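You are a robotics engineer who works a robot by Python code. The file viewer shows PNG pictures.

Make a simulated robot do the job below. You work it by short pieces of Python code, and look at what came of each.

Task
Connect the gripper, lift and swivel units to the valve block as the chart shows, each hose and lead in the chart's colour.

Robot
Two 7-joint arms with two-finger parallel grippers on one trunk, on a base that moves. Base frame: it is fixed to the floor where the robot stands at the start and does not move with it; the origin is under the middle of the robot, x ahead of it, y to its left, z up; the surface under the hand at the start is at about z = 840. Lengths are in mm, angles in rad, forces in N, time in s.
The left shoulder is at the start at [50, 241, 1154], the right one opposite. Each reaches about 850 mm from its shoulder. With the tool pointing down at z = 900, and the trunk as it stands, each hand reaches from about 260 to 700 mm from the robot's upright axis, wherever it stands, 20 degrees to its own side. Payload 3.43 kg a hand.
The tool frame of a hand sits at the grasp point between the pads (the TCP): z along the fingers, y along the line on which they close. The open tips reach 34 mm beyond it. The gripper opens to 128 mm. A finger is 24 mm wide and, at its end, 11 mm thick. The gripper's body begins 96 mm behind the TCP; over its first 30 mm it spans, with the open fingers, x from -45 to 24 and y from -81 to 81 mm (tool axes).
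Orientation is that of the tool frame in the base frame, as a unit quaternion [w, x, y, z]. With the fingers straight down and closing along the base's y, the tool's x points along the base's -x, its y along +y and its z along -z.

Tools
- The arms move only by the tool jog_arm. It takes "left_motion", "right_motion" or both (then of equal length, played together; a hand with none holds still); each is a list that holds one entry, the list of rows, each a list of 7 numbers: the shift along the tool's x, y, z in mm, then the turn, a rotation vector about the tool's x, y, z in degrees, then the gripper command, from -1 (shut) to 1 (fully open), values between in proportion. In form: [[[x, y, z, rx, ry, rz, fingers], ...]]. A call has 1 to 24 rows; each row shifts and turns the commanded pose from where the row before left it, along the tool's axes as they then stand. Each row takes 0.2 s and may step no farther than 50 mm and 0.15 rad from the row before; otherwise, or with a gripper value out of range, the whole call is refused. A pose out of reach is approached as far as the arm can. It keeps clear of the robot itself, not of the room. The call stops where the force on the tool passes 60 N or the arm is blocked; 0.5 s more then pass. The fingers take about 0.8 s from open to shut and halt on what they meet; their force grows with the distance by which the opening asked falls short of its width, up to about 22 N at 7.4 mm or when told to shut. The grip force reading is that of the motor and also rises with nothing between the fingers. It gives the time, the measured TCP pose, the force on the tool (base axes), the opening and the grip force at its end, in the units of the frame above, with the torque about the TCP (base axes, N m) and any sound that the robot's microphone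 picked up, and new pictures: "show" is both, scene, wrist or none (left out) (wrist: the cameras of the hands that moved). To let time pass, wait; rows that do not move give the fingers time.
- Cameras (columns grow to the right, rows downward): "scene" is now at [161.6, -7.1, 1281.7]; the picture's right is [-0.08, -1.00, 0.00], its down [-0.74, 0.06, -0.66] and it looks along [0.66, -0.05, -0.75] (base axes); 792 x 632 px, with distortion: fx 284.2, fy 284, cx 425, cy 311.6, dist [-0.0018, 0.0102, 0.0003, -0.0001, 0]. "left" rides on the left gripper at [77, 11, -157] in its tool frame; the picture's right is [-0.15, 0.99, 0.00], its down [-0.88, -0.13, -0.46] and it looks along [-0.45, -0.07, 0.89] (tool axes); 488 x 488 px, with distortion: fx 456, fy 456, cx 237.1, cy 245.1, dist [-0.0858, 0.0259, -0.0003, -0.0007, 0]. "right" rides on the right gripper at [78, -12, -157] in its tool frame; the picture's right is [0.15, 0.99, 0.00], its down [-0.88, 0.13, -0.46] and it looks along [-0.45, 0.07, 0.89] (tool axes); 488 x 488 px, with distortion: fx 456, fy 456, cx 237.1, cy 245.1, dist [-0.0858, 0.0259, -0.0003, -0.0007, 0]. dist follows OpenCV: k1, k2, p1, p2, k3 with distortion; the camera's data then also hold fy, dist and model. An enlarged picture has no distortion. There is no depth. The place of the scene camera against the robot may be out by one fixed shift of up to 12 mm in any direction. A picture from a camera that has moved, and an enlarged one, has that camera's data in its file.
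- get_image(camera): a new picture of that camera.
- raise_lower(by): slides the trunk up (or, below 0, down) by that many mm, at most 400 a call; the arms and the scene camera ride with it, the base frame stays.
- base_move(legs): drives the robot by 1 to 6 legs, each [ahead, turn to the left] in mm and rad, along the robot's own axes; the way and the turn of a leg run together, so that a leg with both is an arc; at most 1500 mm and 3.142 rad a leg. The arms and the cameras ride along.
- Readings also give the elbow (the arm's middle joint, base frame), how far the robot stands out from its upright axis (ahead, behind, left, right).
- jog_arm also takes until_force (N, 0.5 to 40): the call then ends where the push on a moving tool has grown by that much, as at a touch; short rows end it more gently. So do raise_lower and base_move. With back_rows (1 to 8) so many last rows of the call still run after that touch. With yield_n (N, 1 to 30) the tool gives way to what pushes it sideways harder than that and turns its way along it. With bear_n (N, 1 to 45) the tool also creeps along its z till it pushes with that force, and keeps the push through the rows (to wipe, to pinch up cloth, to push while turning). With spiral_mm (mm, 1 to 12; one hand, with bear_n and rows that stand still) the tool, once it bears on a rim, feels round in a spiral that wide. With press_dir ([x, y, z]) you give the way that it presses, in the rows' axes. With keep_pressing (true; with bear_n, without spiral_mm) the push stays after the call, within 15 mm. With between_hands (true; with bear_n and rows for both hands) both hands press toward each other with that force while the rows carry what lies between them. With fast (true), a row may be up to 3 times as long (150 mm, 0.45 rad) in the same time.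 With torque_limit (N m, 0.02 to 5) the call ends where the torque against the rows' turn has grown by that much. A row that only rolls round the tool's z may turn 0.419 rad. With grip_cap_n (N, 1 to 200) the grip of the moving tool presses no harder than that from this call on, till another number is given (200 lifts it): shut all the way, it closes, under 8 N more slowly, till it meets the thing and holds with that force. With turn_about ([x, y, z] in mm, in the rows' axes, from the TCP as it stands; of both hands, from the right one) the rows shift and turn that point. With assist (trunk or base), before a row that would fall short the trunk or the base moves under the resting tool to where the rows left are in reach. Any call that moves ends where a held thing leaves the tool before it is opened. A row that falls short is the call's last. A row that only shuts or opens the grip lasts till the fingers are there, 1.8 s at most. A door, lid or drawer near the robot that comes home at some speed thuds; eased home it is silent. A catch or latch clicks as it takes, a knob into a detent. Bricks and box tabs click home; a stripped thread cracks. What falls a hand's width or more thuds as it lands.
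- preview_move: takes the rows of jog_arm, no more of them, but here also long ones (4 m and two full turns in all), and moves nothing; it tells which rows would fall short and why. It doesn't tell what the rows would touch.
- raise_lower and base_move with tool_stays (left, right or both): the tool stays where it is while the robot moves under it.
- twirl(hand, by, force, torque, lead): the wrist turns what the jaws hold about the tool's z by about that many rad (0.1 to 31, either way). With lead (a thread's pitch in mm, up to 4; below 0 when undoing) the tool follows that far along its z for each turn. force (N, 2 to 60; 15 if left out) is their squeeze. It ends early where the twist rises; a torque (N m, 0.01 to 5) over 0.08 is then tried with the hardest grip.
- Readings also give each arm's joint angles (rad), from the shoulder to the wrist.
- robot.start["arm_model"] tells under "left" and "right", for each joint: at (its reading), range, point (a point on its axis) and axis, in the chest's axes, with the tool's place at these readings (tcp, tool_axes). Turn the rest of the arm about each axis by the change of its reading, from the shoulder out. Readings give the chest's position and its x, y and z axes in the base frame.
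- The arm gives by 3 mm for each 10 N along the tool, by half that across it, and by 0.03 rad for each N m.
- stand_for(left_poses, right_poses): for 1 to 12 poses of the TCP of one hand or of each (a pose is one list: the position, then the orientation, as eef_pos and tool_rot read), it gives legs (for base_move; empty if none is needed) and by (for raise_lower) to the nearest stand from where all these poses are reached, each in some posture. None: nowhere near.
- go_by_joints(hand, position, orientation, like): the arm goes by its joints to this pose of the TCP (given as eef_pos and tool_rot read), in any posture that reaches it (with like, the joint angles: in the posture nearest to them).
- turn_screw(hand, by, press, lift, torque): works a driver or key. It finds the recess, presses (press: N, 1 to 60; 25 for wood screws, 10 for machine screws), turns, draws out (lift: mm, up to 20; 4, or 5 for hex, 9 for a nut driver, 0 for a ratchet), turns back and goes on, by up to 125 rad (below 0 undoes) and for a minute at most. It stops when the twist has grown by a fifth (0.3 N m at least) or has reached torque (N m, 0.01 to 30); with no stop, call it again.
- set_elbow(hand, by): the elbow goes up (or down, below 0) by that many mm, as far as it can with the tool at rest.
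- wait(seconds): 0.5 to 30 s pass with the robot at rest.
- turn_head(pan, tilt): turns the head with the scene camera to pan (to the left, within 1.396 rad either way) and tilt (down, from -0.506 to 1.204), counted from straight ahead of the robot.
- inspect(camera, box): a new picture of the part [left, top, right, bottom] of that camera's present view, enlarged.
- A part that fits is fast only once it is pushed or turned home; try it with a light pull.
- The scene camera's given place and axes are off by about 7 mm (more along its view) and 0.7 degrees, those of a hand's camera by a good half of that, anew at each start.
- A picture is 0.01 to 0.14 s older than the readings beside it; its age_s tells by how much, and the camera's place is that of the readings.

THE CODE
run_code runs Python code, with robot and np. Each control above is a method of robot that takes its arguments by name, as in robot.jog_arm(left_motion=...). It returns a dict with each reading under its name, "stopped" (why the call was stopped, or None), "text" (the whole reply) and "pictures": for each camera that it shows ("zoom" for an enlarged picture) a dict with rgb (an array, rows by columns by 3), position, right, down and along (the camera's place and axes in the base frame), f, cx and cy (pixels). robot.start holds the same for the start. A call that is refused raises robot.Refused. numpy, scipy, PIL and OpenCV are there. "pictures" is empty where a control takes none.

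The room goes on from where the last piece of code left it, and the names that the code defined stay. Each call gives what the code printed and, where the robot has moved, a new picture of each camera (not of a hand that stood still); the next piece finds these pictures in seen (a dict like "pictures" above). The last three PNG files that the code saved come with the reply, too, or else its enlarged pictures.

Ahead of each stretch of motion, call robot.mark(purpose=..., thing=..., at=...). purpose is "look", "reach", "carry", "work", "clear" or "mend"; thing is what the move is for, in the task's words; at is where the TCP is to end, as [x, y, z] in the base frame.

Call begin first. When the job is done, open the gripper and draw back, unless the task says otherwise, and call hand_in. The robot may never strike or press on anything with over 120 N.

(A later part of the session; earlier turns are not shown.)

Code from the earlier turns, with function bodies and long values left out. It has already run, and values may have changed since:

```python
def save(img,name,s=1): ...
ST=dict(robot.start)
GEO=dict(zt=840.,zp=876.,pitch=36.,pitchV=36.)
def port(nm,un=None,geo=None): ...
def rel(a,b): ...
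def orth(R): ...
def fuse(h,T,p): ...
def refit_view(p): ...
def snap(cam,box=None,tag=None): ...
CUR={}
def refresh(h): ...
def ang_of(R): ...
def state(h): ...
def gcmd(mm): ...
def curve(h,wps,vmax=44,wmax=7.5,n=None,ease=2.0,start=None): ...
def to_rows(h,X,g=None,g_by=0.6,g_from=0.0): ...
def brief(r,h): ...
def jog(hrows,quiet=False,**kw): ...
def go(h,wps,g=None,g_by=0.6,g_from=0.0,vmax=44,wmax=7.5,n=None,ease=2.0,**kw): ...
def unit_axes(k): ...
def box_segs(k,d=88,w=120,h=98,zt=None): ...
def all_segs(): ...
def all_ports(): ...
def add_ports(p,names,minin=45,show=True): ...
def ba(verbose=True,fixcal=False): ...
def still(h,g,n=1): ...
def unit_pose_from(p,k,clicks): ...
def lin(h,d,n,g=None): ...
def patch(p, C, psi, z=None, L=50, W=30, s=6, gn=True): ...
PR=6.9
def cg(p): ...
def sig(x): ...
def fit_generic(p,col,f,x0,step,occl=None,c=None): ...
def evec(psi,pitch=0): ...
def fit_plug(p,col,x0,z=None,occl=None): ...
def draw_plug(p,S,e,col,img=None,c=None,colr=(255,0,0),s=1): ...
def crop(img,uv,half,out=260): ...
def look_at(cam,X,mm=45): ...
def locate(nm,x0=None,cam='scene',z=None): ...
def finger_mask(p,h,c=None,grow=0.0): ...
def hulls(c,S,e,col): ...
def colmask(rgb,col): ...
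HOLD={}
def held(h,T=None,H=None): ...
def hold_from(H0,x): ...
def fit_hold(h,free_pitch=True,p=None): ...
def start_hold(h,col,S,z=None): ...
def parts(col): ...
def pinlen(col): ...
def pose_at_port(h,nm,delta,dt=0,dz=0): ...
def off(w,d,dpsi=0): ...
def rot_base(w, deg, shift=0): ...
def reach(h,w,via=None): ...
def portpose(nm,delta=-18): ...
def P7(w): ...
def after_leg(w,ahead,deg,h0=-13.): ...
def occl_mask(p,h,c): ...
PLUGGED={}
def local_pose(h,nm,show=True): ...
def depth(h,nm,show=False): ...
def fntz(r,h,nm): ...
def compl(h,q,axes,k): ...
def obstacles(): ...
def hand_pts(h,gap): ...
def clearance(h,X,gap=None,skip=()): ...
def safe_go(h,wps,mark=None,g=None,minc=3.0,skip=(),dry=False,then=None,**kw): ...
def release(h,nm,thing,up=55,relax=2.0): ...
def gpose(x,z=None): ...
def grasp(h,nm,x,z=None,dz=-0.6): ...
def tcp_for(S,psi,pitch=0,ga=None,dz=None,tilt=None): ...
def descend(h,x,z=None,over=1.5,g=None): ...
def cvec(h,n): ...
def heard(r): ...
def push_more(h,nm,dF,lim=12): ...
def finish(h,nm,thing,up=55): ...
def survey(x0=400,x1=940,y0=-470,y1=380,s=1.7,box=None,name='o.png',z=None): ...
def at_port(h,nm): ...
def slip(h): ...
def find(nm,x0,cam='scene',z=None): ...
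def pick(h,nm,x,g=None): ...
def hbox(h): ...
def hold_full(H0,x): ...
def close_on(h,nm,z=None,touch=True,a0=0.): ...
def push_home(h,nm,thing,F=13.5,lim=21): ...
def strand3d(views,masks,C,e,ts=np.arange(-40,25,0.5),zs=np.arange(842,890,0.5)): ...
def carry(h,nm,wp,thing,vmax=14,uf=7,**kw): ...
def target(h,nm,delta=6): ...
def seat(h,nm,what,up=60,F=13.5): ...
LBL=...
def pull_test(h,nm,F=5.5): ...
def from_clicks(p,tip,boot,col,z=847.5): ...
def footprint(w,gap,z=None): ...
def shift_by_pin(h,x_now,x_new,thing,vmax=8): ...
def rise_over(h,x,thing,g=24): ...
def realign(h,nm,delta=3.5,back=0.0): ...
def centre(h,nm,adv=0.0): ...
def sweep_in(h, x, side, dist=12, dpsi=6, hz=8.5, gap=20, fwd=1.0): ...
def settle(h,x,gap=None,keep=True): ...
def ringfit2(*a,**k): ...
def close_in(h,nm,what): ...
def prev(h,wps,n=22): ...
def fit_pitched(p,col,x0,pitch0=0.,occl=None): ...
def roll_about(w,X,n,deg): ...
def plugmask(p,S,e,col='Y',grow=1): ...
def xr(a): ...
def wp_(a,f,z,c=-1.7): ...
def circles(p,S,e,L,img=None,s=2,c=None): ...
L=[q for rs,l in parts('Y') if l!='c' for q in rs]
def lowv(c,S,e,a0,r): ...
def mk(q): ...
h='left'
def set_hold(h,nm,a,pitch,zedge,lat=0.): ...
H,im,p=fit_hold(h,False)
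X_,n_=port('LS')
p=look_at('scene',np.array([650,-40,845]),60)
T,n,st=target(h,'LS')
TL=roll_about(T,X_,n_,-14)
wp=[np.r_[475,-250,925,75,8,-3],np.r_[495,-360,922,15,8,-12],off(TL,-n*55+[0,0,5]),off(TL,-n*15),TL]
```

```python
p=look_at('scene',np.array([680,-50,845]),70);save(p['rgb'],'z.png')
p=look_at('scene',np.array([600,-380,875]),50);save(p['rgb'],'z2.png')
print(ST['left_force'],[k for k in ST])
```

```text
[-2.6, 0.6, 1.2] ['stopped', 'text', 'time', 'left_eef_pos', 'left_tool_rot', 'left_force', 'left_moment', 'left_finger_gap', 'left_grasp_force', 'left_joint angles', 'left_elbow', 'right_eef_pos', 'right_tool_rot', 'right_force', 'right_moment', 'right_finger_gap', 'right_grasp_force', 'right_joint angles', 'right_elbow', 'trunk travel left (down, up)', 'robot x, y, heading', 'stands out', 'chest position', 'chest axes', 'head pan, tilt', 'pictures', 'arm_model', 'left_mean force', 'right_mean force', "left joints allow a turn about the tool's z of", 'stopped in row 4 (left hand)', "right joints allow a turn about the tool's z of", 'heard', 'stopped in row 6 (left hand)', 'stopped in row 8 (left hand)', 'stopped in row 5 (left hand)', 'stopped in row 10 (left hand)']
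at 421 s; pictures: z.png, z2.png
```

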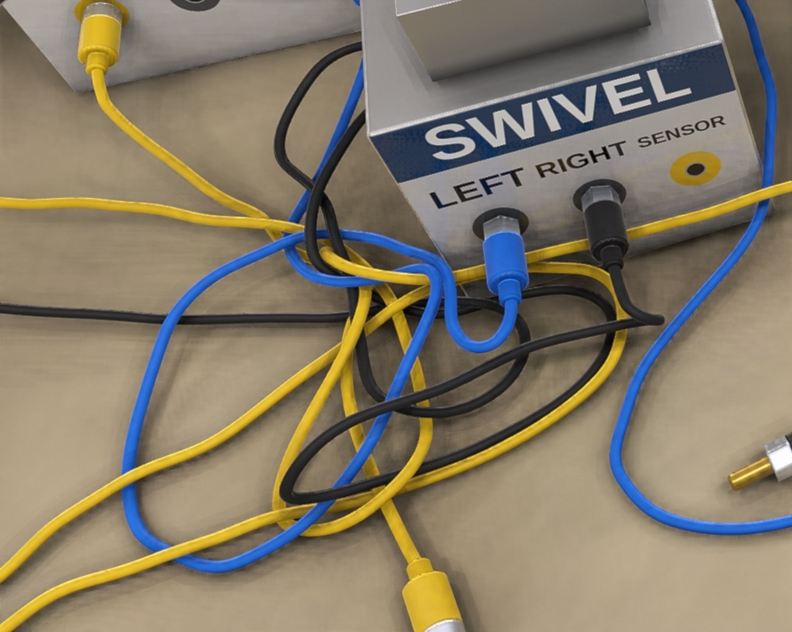

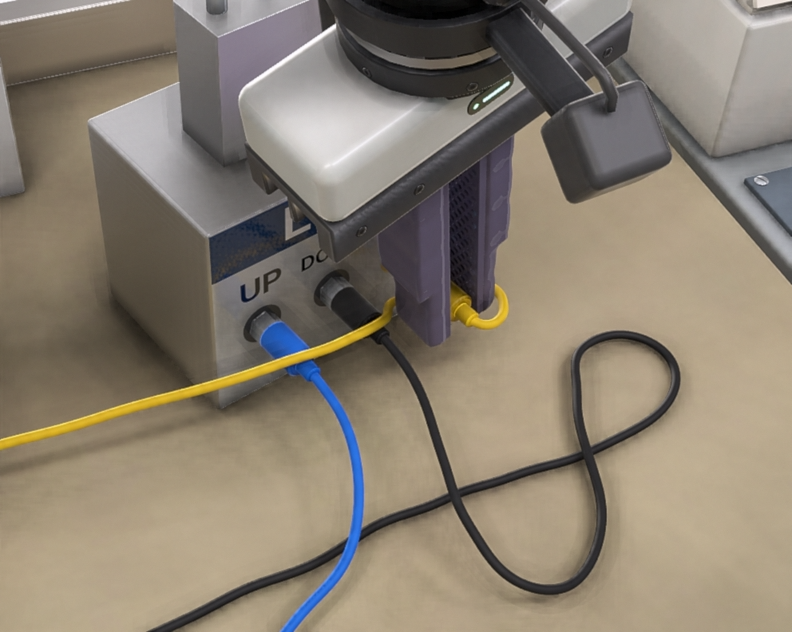

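```python
def release(h,nm,thing,up=55,relax=2.0,g1=None):
    g1=g1 or GREL[0]
    n=port(nm)[1];P,R=CUR[h];d=-R[:,2]*up
    robot.mark(purpose='clear',thing=thing,at=[float(v) for v in P+d])
    k=int(np.ceil(up/40))
    rows=lin(h,n*relax,1,g=19)+still(h,g1,1)+lin(h,d*0.18,1,g=g1)+lin(h,d*0.82,k,g=g1)
    r=jog({h:rows},show='none');PLUGGED[nm]=HOLD[h]['col'];HOLD[h]=None;return r
GREL=[20]
close_in(h,'LS','yellow lead plug')
r=push_home(h,'LS','yellow lead plug into '+LBL['LS']);save(HOLD[h]['img'],'z.png');print(HOLD[h]['snap'])
```

```text
left t 421.8 stop: None state [ 596.7 -395.4  904.3    3.     8.1  -13.9] F [-3.5, 0.0, 1.0]  gap 12.7 21.8 q [ 1.64 -0.14 -1.77  0.98 -1.57  1.21 -1.43] chest z 1151.8
    ["left joints allow a turn about the tool's z of: [1.571, -4.363]"]
rings [('LS', [-1.06, 0.1], 37)] corr ntz [ 0.08  0.79 -0.18] cost 0.3 
 tip-port (n,t,z) [-3.1   0.68  1.39] axis t,z deg [0.16 0.06]
 slip [(0.0, 0.44, 0.71), (-1.33, 0.0, 0.51)] err [-2.1   0.68  0.59]
left t 422.3 stop: None state [ 598.2 -396.6  903.5    3.     8.2  -13.9] F [-2.7, 0.2, 1.0]  gap 12.7 22.2 q [ 1.64 -0.15 -1.77  0.98 -1.57  1.21 -1.43] chest z 1151.8
    ["left joints allow a turn about the tool's z of: [1.571, -4.363]"]
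rings [('LS', [-1.03, 1.48], 40)] corr ntz [-0.42  0.97 -0.65] cost 0.8 
 tip-port (n,t,z) [-2.27 -0.36  0.01] axis t,z deg [0.15 0.07]
 slip [(0.0, 0.56, 0.72), (-1.33, 0.0, 0.52)] err [-1.27 -0.36 -0.79]
left t 424.3 stop: None state [ 608.6 -395.   904.4    2.6    7.2  -13.8] F [-15.6, 2.5, 2.5] [-15.77, 2.15, 2.35] gap 12.7 21.9 q [ 1.63 -0.14 -1.76  0.93 -1.55  1.22 -1.5 ] chest z 1150.7
    ["left joints allow a turn about the tool's z of: [1.396, -4.363]", 'heard: snap']
 F ntz [-15.6   2.9   2.4] tip [ 8.3  -0.74  1.18] slip [(0.0, 0.44, 0.73), (-1.33, -0.11, 0.49)]
True
at 424 s; pictures: scene, left, a.png, z.png
```

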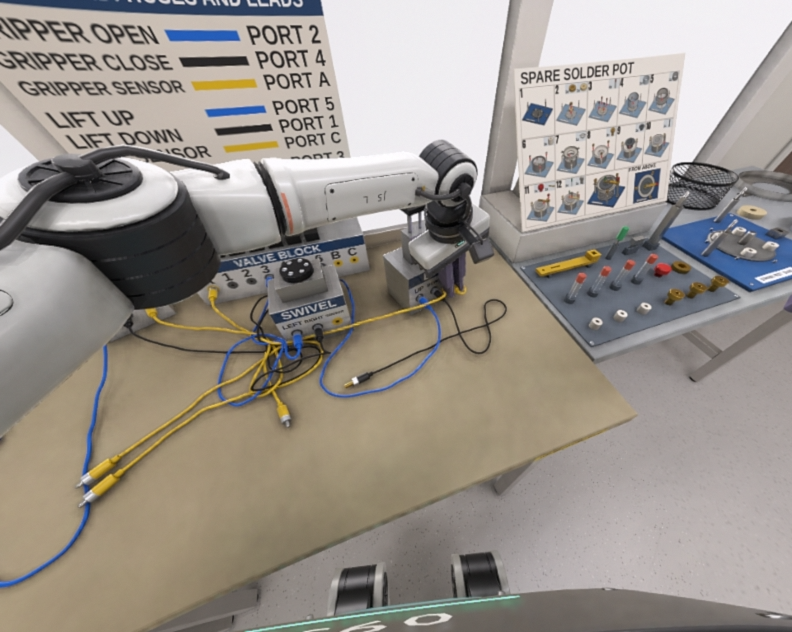

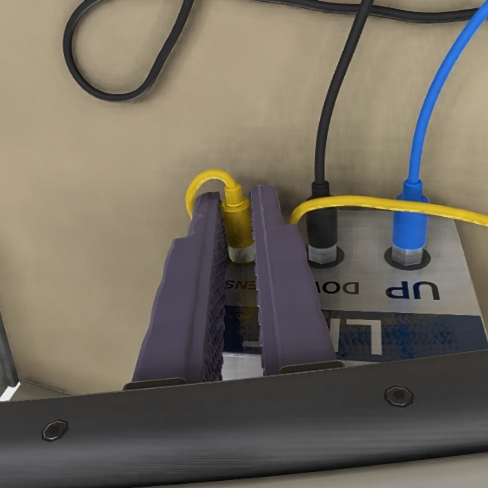

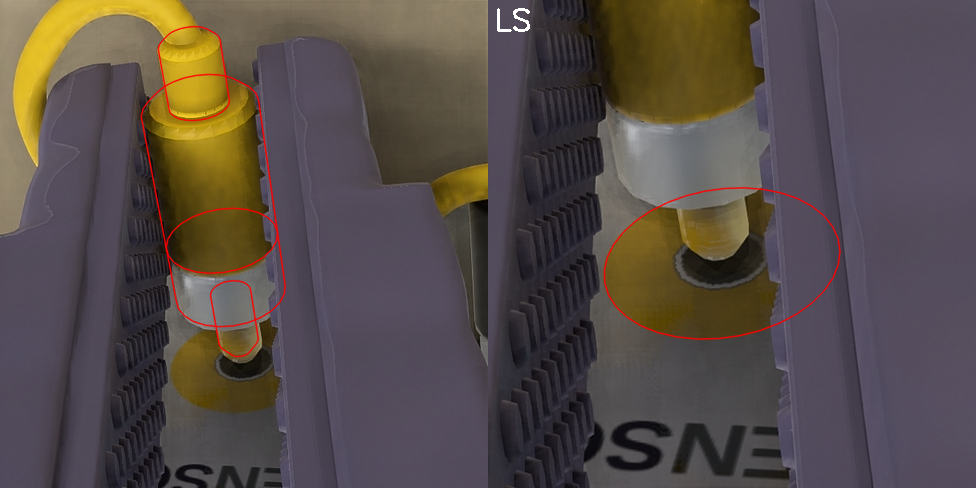

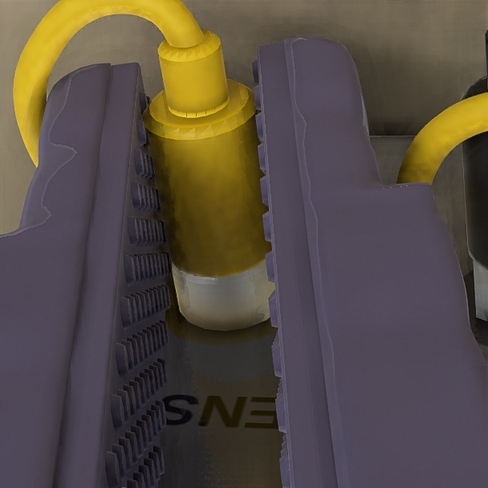

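```python
finish(h,'LS','yellow lead plug in '+LBL['LS'],up=60);GREL[0]=27
print(PLUGGED)
p=look_at('scene',np.array([600,-380,875]),50);save(p['rgb'],'z2.png')
survey()
```

```text
left t 425.4 stop: None state [ 608.3 -395.3  903.3    3.     8.6  -13.9] F [3.0, 2.4, -0.1] [2.62, 1.71, -0.04] gap 12.7 22.1 q [ 1.64 -0.14 -1.77  0.95 -1.57  1.21 -1.45] chest z 1149.7
    ["left joints allow a turn about the tool's z of: [1.396, -4.363]"]
 pull F ntz [ 2.7  1.6 -0. ] tip [ 8.55 -0.73  0.8 ] slip [(0.0, 0.44, 0.74), (1.33, -0.22, 0.45)] HOLDS
left t 427.1 stop: None state [ 597.2 -383.2  961.1    2.7    8.4  -14.1] F [-0.1, -0.8, 0.6]  gap 19.6 0.0 q [ 1.74 -0.08 -1.71  1.08 -1.53  1.29 -1.41] chest z 1149.7
    ["left joints allow a turn about the tool's z of: [1.571, -4.363]"]
{'LD': 'K', 'A': 'Y', 'SL': 'B', 'GS': 'Y', '3': 'B', 'GC': 'K', 'GO': 'B', '4': 'K', '6': 'K', 'SR': 'K', '5': 'B', 'LU': 'B', 'LS': 'Y'}
at 427 s; pictures: scene, left, z2.png, o.png
```

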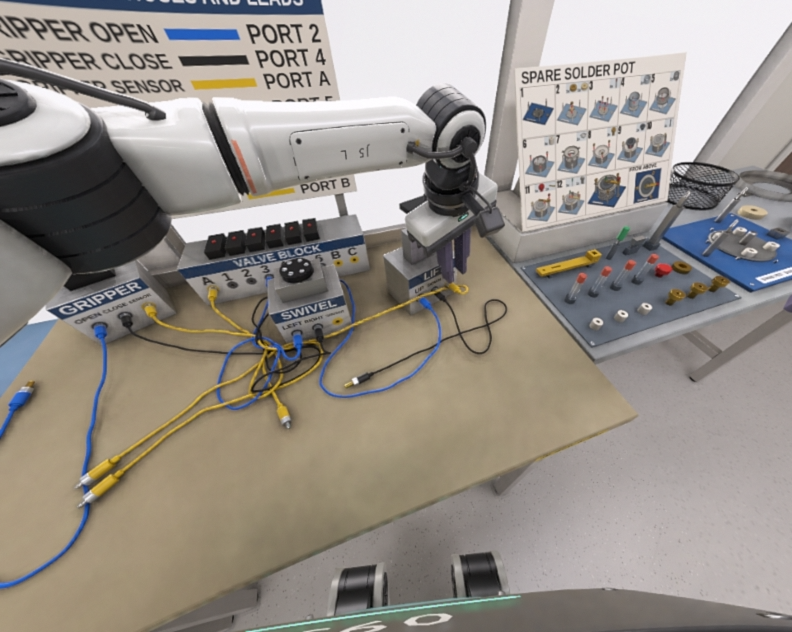

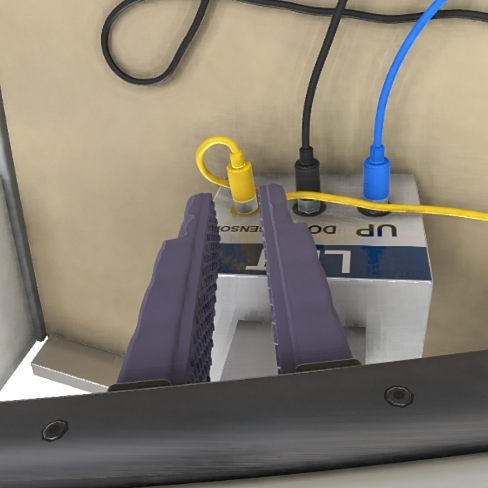

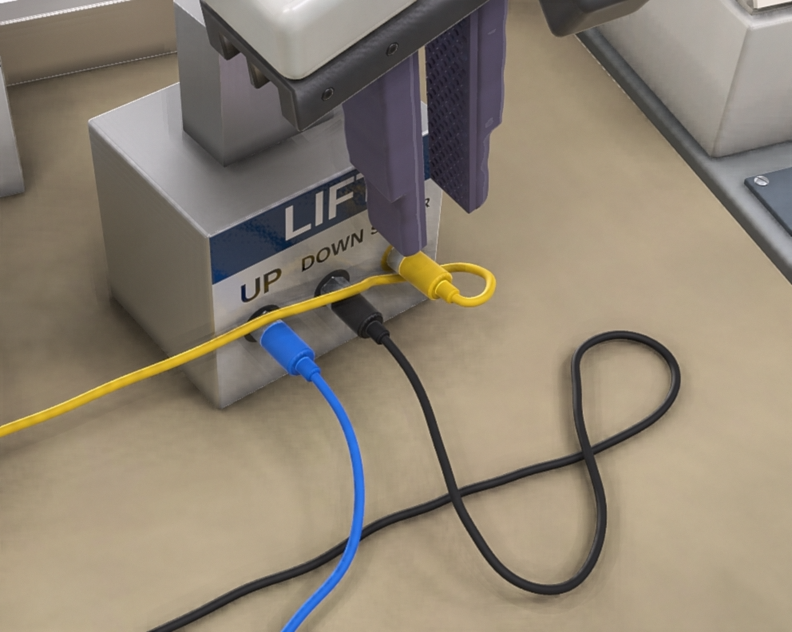

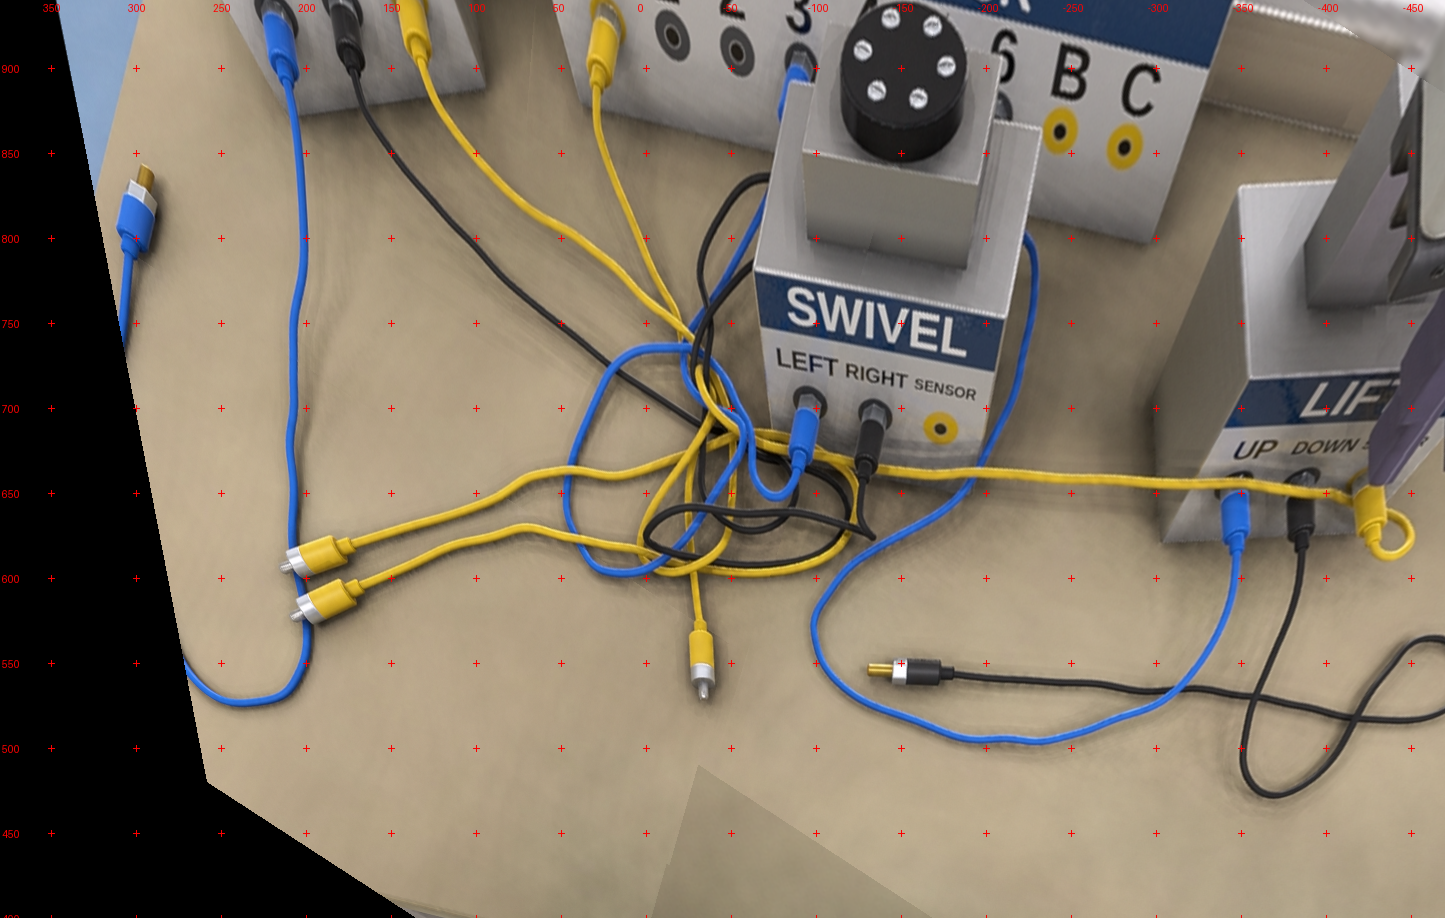

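```python
xb,ib=find('Y3b',np.array([538,-33,183.]))
G=gpose(xb);st=state('left');W=off(G,[0,0,28])
r=safe_go('left',[np.r_[540,-350,970,15,8,-10],np.r_[510,-190,975,95,8,0],off(W,[-8,-20,40],-14),W],('reach','yellow lead plug for port C',G),g=25)
x,im=find('Y3b',xb,'left')
pB=look_at('left',np.r_[x[:2],848]-evec(x[2])*14,19)
save(circles(pB,np.r_[x[:2],GEO['zt']+PR],evec(x[2]),L),'z.png')
```

```text
Y3b scene [536.7 -34.1 183. ] -354
26 rows; every row is in reach ; clearance {'L': (19.1, 1), 'Lup': (29.2, 1)}
left t 432.3 stop: None state [551.  -49.7 925.2 172.2   7.9   0.2] F [-1.2, -0.1, -0.6]  gap 24.7 0.0 q [ 1.98  0.78 -2.04  2.09 -1.25  1.29  1.52] chest z 1154.7
    ["left joints allow a turn about the tool's z of: [4.538, -1.745]"]
left t 433.1 stop: None state [559.2 -32.2 905.8 183.    8.2  -0.5] F [0.2, 0.1, -0.2]  gap 24.7 0.0 q [ 1.96  0.85 -2.08  2.1  -1.3   1.25  1.67] chest z 1154.7
    ["left joints allow a turn about the tool's z of: [4.712, -1.396]"]
Y3b left [539.6 -32.4 183.3] -328
at 433 s; pictures: scene, left, z.png
```

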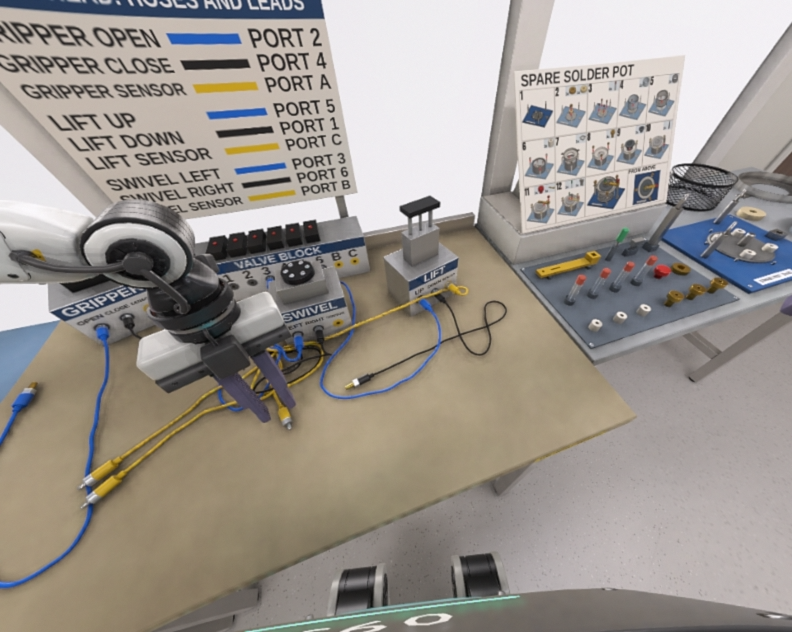

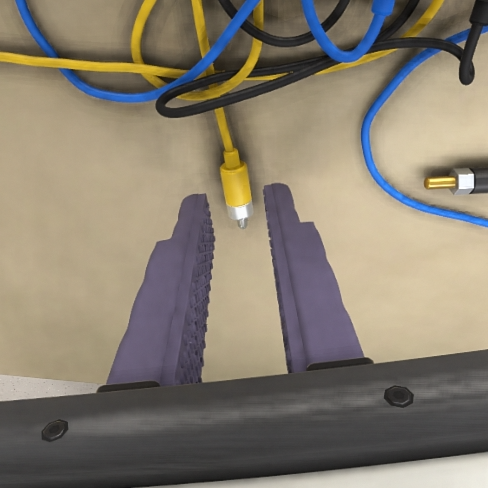

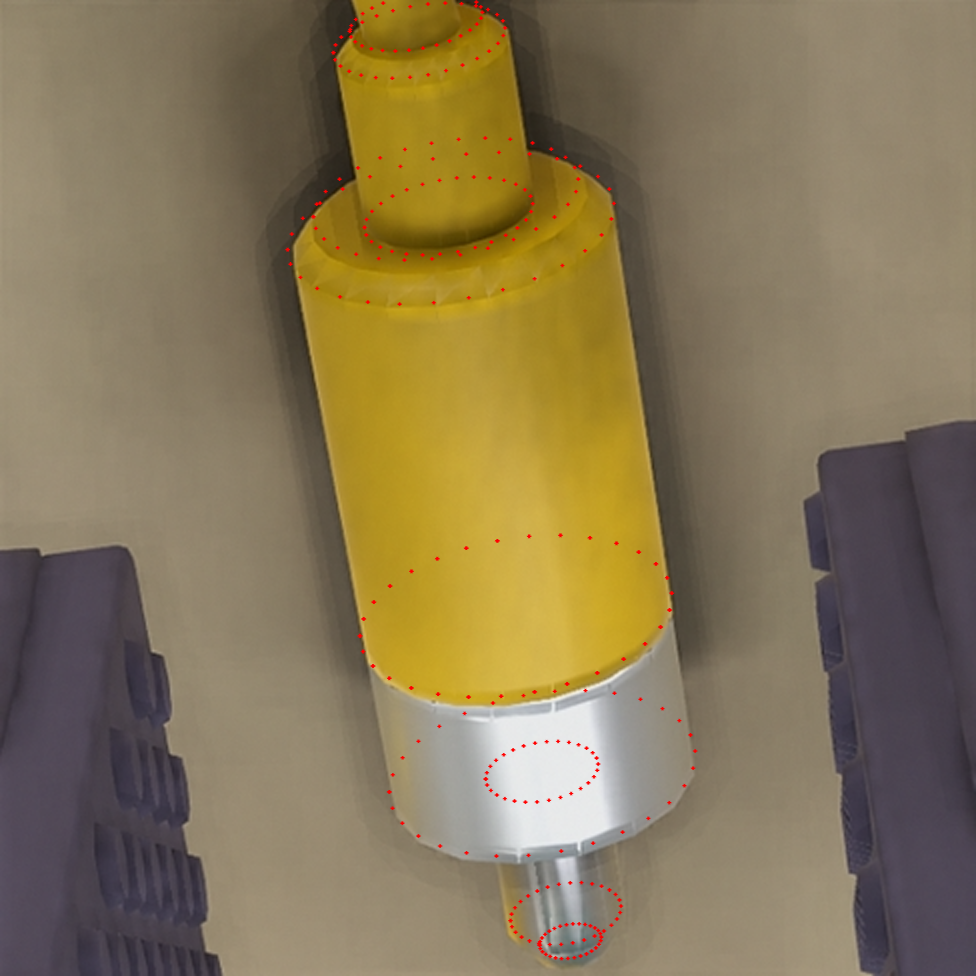

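```python
im=pick('left','Y3b',x)
T,n,st=target('left','C');print(T.round(1))
wp=[off(st,[-14,-3,20],0),np.r_[490,-70,905,195,8,0],np.r_[455,-160,912,205,8,0],np.r_[450,-245,915,205,8,0]]
r=safe_go('left',wp,('carry','yellow lead plug to port C',T),vmax=14,until_force=5)
print(slip('left')[1]);survey()
```

```text
left t 434.9 stop: None state [560.4 -30.6 874.7 183.3   7.6   0.1] F [0.2, 1.4, 6.2] [0.04, 0.5, 4.58] gap 24.5 0.1 q [ 1.9   0.85 -2.12  2.1  -1.39  1.19  1.69] chest z 1154.8
    ["left joints allow a turn about the tool's z of: [4.712, -1.396]"]
 off [-0.7  0.6  0.3 -0.  -0.4  0.1]
left t 435.7 stop: None state [560.5 -30.7 874.7 183.3   7.6   0.1] F [0.4, -0.1, 3.5] [-0.16, 0.92, 3.3] gap 12.7 21.6 q [ 1.9   0.85 -2.12  2.1  -1.39  1.19  1.69] chest z 1154.7
    ["left joints allow a turn about the tool's z of: [4.712, -1.396]"]
hold S [-18.2  -0.2  31.1] x [ 0.86 -0.22  0.  ]
[ 773.7 -259.3  909.7  -13.8    7.6    0. ]
21 rows; every row is in reach ; clearance {}
left t 442.7 stop: stopped in row 13 (left hand): the force on the tool changed by as much as was asked; the commanded pose now lies on the row's line, as far along as the tool got state [ 468.4 -130.1  908.6  201.6    8.     0. ] F [2.3, 1.5, -0.4]  gap 12.7 21.8 q [ 1.95  0.47 -2.    2.13 -1.3   1.09  2.38] chest z 1152.7
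    ["left joints allow a turn about the tool's z of: [5.411, -1.222]", "stopped in row 13 (left hand): the force on the tool changed by as much as was asked; the commanded pose now lies on the row's line, as far along as the tool got"]
[(0.44, -0.11, 0.92), (-0.22, 0.0, 0.95)]
at 443 s; pictures: scene, left, o.png
```

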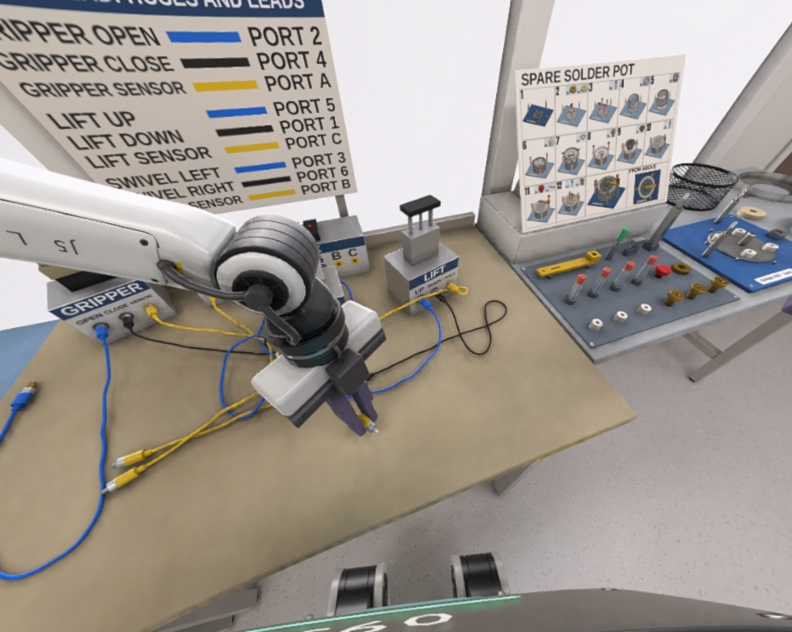

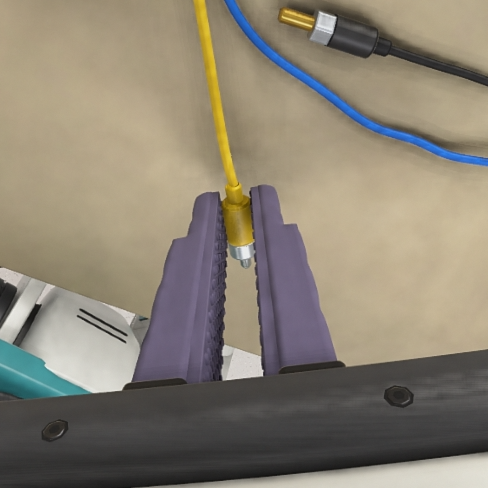

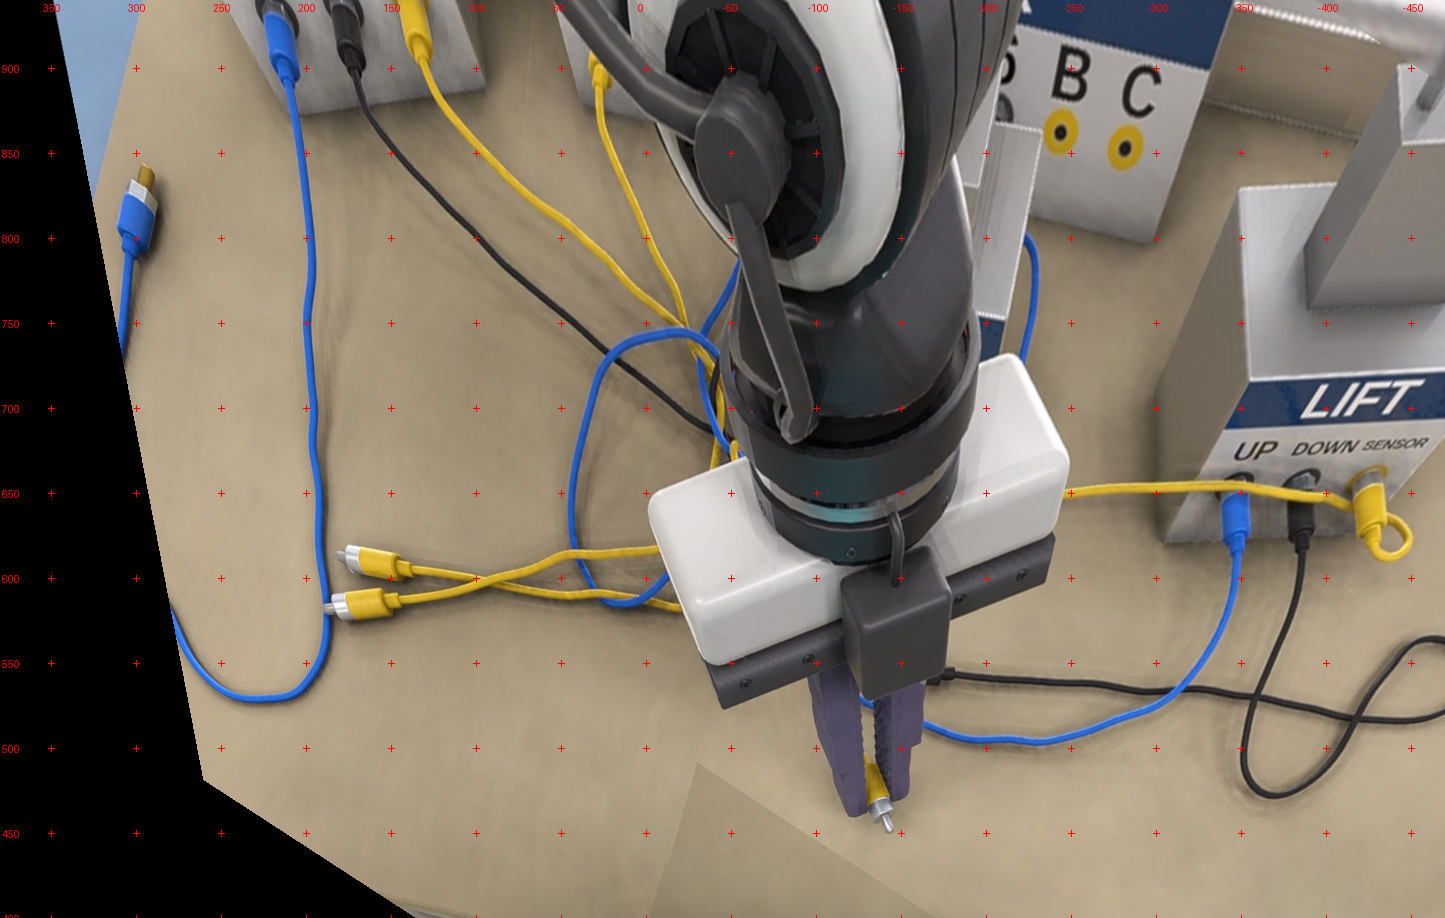

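```python
wp=[np.r_[462,-175,911,205,8,0],np.r_[470,-240,915,205,8,0]]
r=safe_go('left',wp,('carry','yellow lead plug to port C',T),vmax=10,until_force=3.5)
print(slip('left')[1]);survey()
```

```text
13 rows; every row is in reach ; clearance {}
left t 444.6 stop: stopped in row 4 (left hand): the force on the tool changed by as much as was asked; the commanded pose now lies on the row's line, as far along as the tool got state [ 467.2 -154.7  909.6  203.3    7.7   -0.3] F [3.8, 1.8, -1.8]  gap 12.7 22.3 q [ 1.94  0.39 -1.98  2.05 -1.28  1.1   2.41] chest z 1152.7
    ["left joints allow a turn about the tool's z of: [5.411, -1.222]", "stopped in row 4 (left hand): the force on the tool changed by as much as was asked; the commanded pose now lies on the row's line, as far along as the tool got"]
[(0.44, -0.11, 0.92), (-0.33, 0.0, 0.94)]
at 445 s; pictures: scene, left, o.png
```

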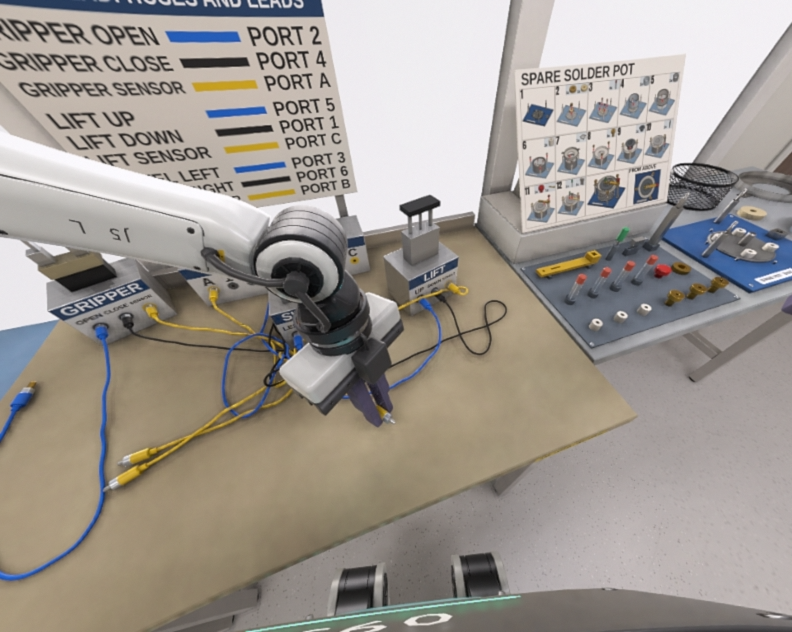

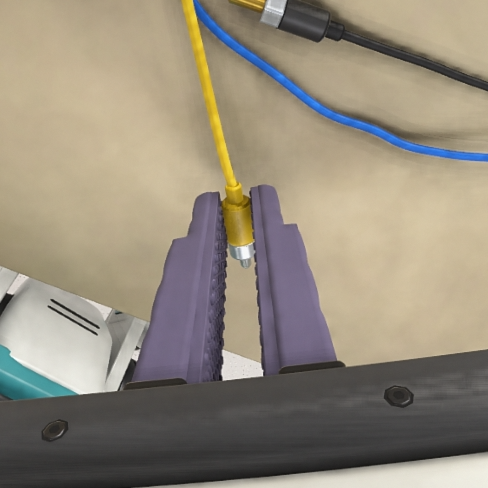

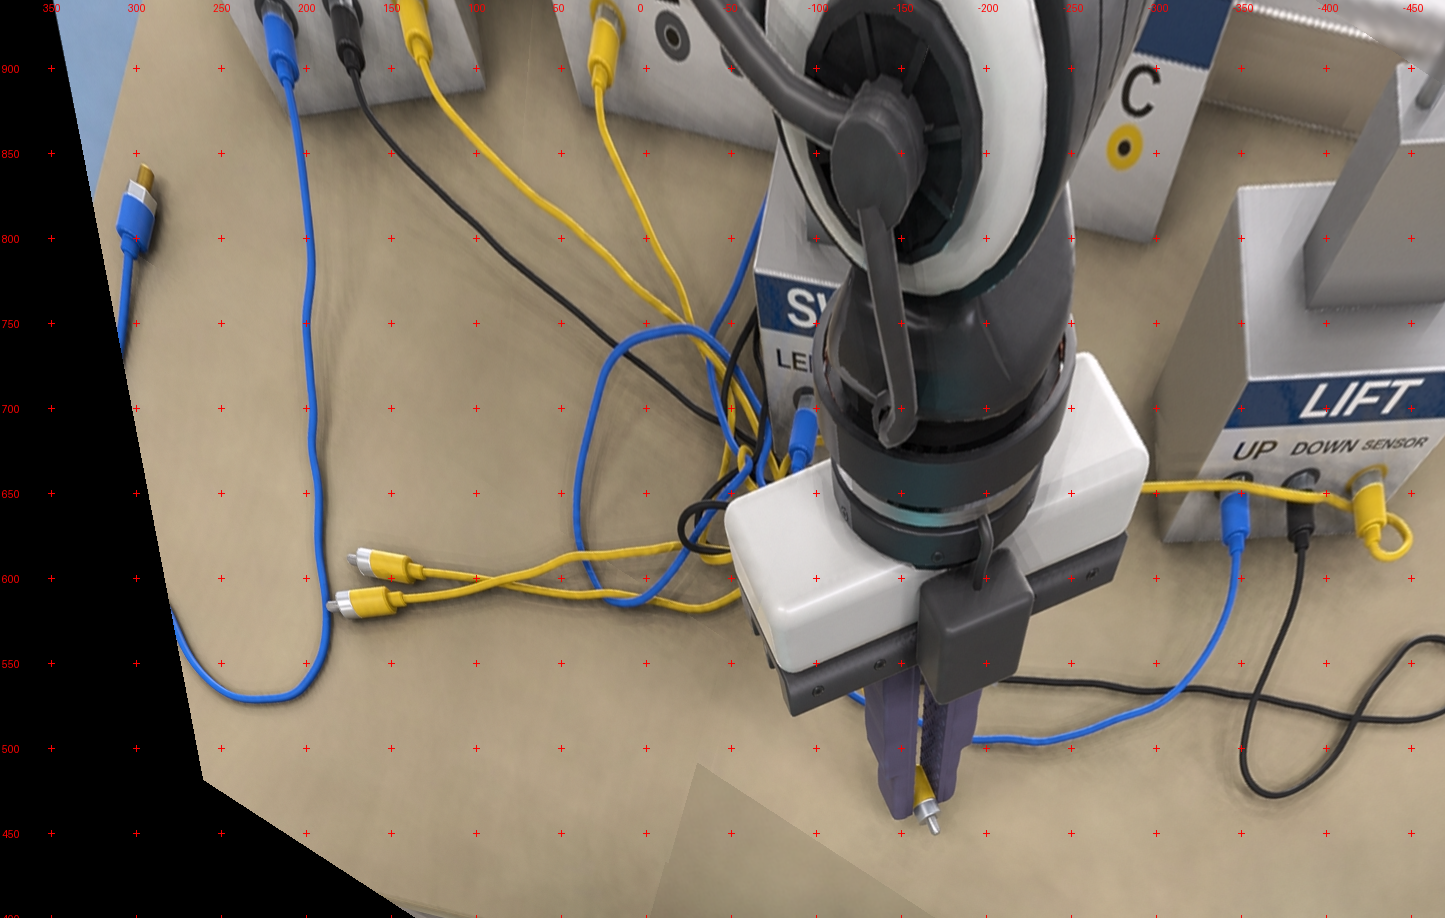

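```python
wp=[np.r_[497,-195,914,203,8,0],np.r_[545,-232,920,195,8,0]]
r=safe_go('left',wp,('carry','yellow lead plug to port C',T),vmax=12,until_force=7)
print(slip('left')[1])
p=look_at('scene',np.array([660,-70,855]),60);save(p['rgb'],'z.png')
p=look_at('scene',np.array([760,20,855]),110);save(p['rgb'],'z2.png')
```

```text
11 rows; every row is in reach ; clearance {}
left t 449.3 stop: None state [ 543.  -230.1  920.8  195.3    8.4    0.1] F [1.0, 2.9, -0.4]  gap 12.7 22.1 q [ 1.83  0.26 -1.9   1.57 -1.17  1.26  1.96] chest z 1152.7
    ["left joints allow a turn about the tool's z of: [4.887, -1.571]"]
[(0.22, -0.11, 0.96), (0.0, 0.0, 0.96)]
at 449 s; pictures: scene, left, z.png, z2.png
```

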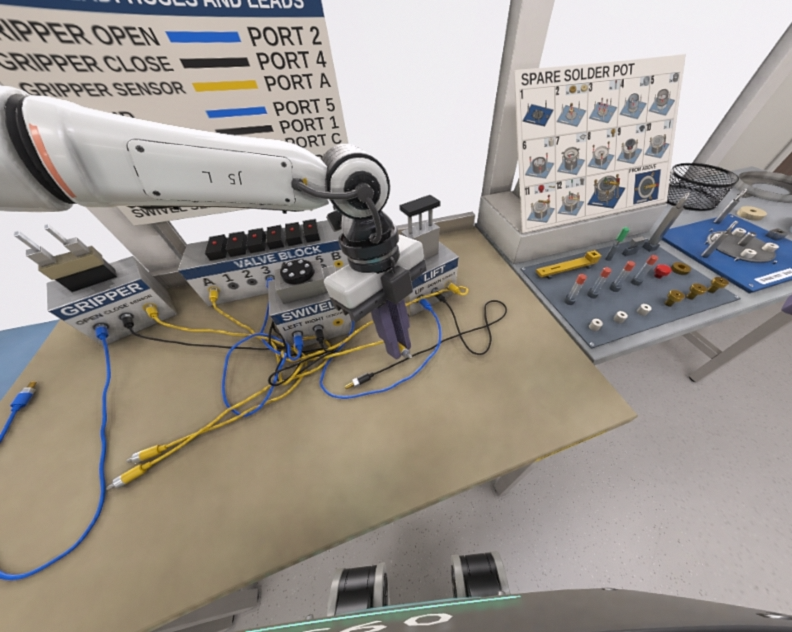

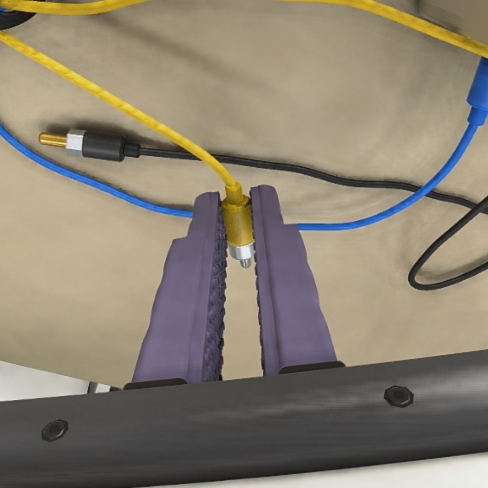

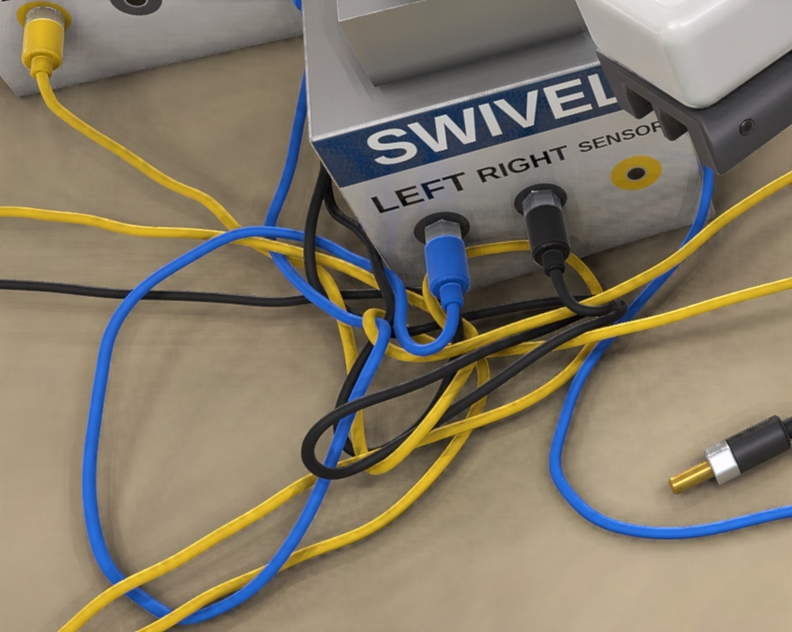

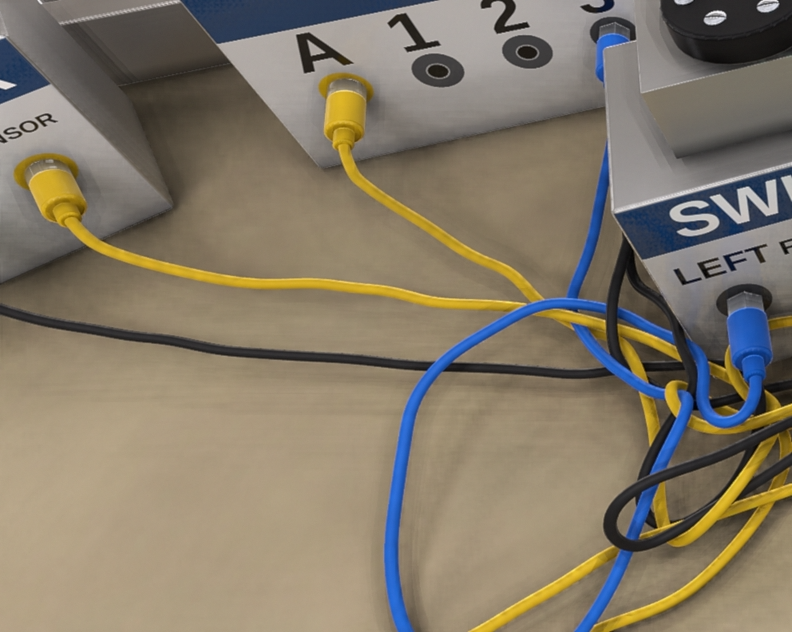

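```python
wp=[np.r_[525,-262,918,200,8,0],np.r_[505,-295,918,205,8,0]]
r=safe_go('left',wp,('carry','yellow lead plug to port C',T),vmax=7,until_force=5)
print(slip('left')[1])
p=look_at('scene',np.array([660,-70,855]),60);save(p['rgb'],'z.png')
p=look_at('scene',np.array([760,20,855]),110);save(p['rgb'],'z2.png')
```

```text
12 rows; every row is in reach ; clearance {}
left t 451.3 stop: stopped in row 6 (left hand): the force on the tool changed by as much as was asked; the commanded pose now lies on the row's line, as far along as the tool got state [ 532.4 -251.1  919.   198.5    8.5   -0.2] F [2.0, 4.3, -1.0]  gap 12.7 22.5 q [ 1.82  0.19 -1.9   1.51 -1.17  1.25  2.03] chest z 1152.7
    ["left joints allow a turn about the tool's z of: [5.061, -1.396]", "stopped in row 6 (left hand): the force on the tool changed by as much as was asked; the commanded pose now lies on the row's line, as far along as the tool got"]
[(0.22, -0.11, 0.95), (-0.11, 0.0, 0.96)]
at 451 s; pictures: scene, left, z.png, z2.png
```

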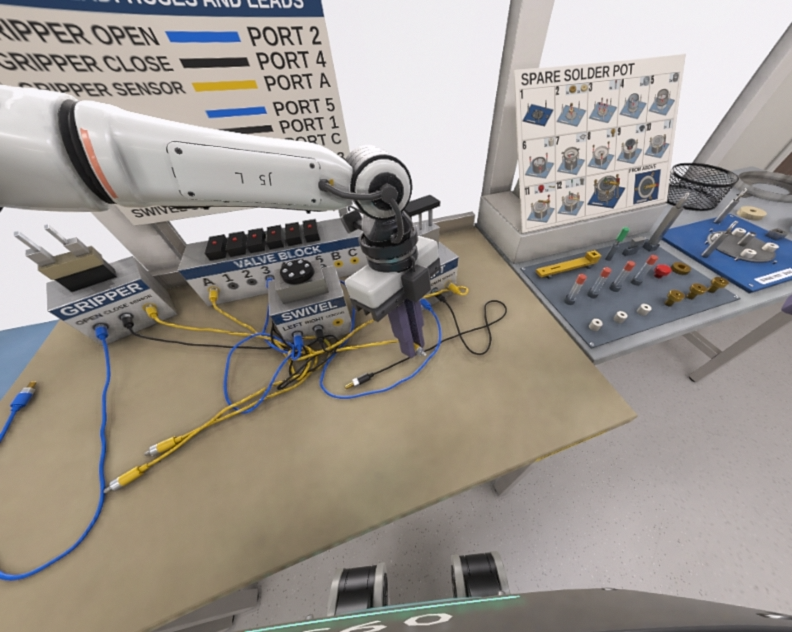

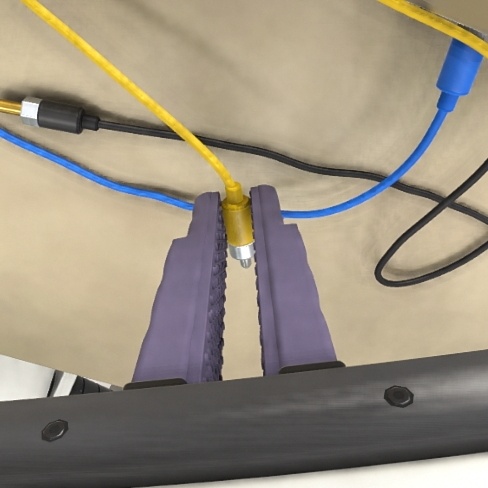

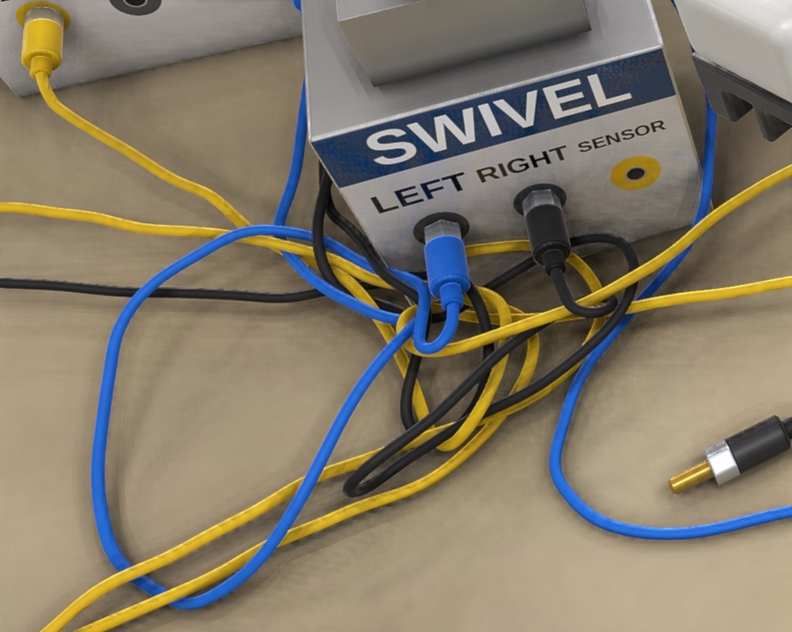

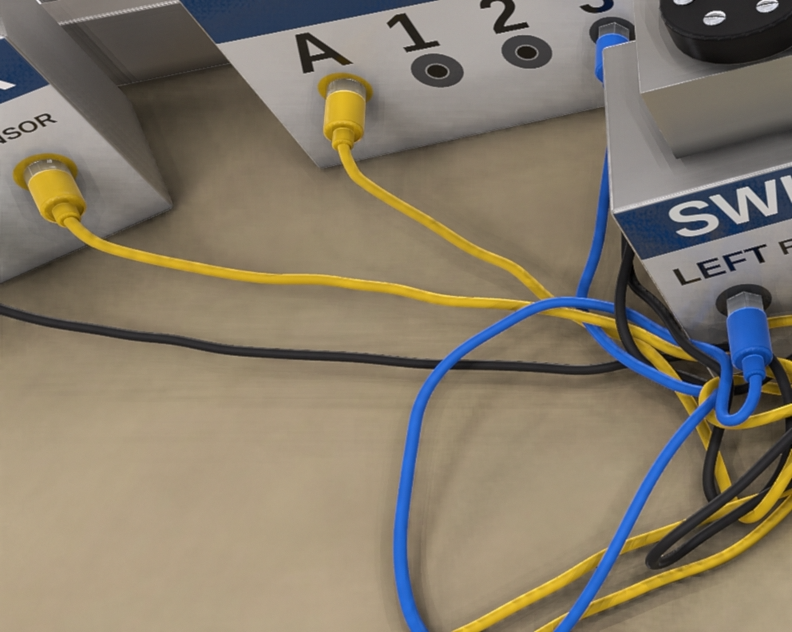

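```python
wp=[np.r_[520,-272,918,202,8,0],np.r_[507,-295,918,205,8,0]]
r=safe_go('left',wp,('carry','yellow lead plug to port C',T),vmax=3,until_force=5.5)
print(slip('left')[1])
p=look_at('scene',np.array([650,-90,855]),60);save(p['rgb'],'z.png')
p=look_at('scene',np.array([760,20,855]),110);save(p['rgb'],'z2.png')
```

```text
18 rows; every row is in reach ; clearance {}
left t 455.3 stop: stopped in row 17 (left hand): the force on the tool changed by as much as was asked; the commanded pose now lies on the row's line, as far along as the tool got state [ 512.2 -285.9  916.8  205.     7.4   -0.1] F [3.6, 5.2, -1.1]  gap 12.7 21.9 q [ 1.82  0.07 -1.9   1.43 -1.16  1.23  2.18] chest z 1152.7
    ["left joints allow a turn about the tool's z of: [5.236, -0.873]", "stopped in row 17 (left hand): the force on the tool changed by as much as was asked; the commanded pose now lies on the row's line, as far along as the tool got"]
[(0.33, -0.11, 0.93), (-0.33, 0.0, 0.95)]
at 455 s; pictures: scene, left, z.png, z2.png
```

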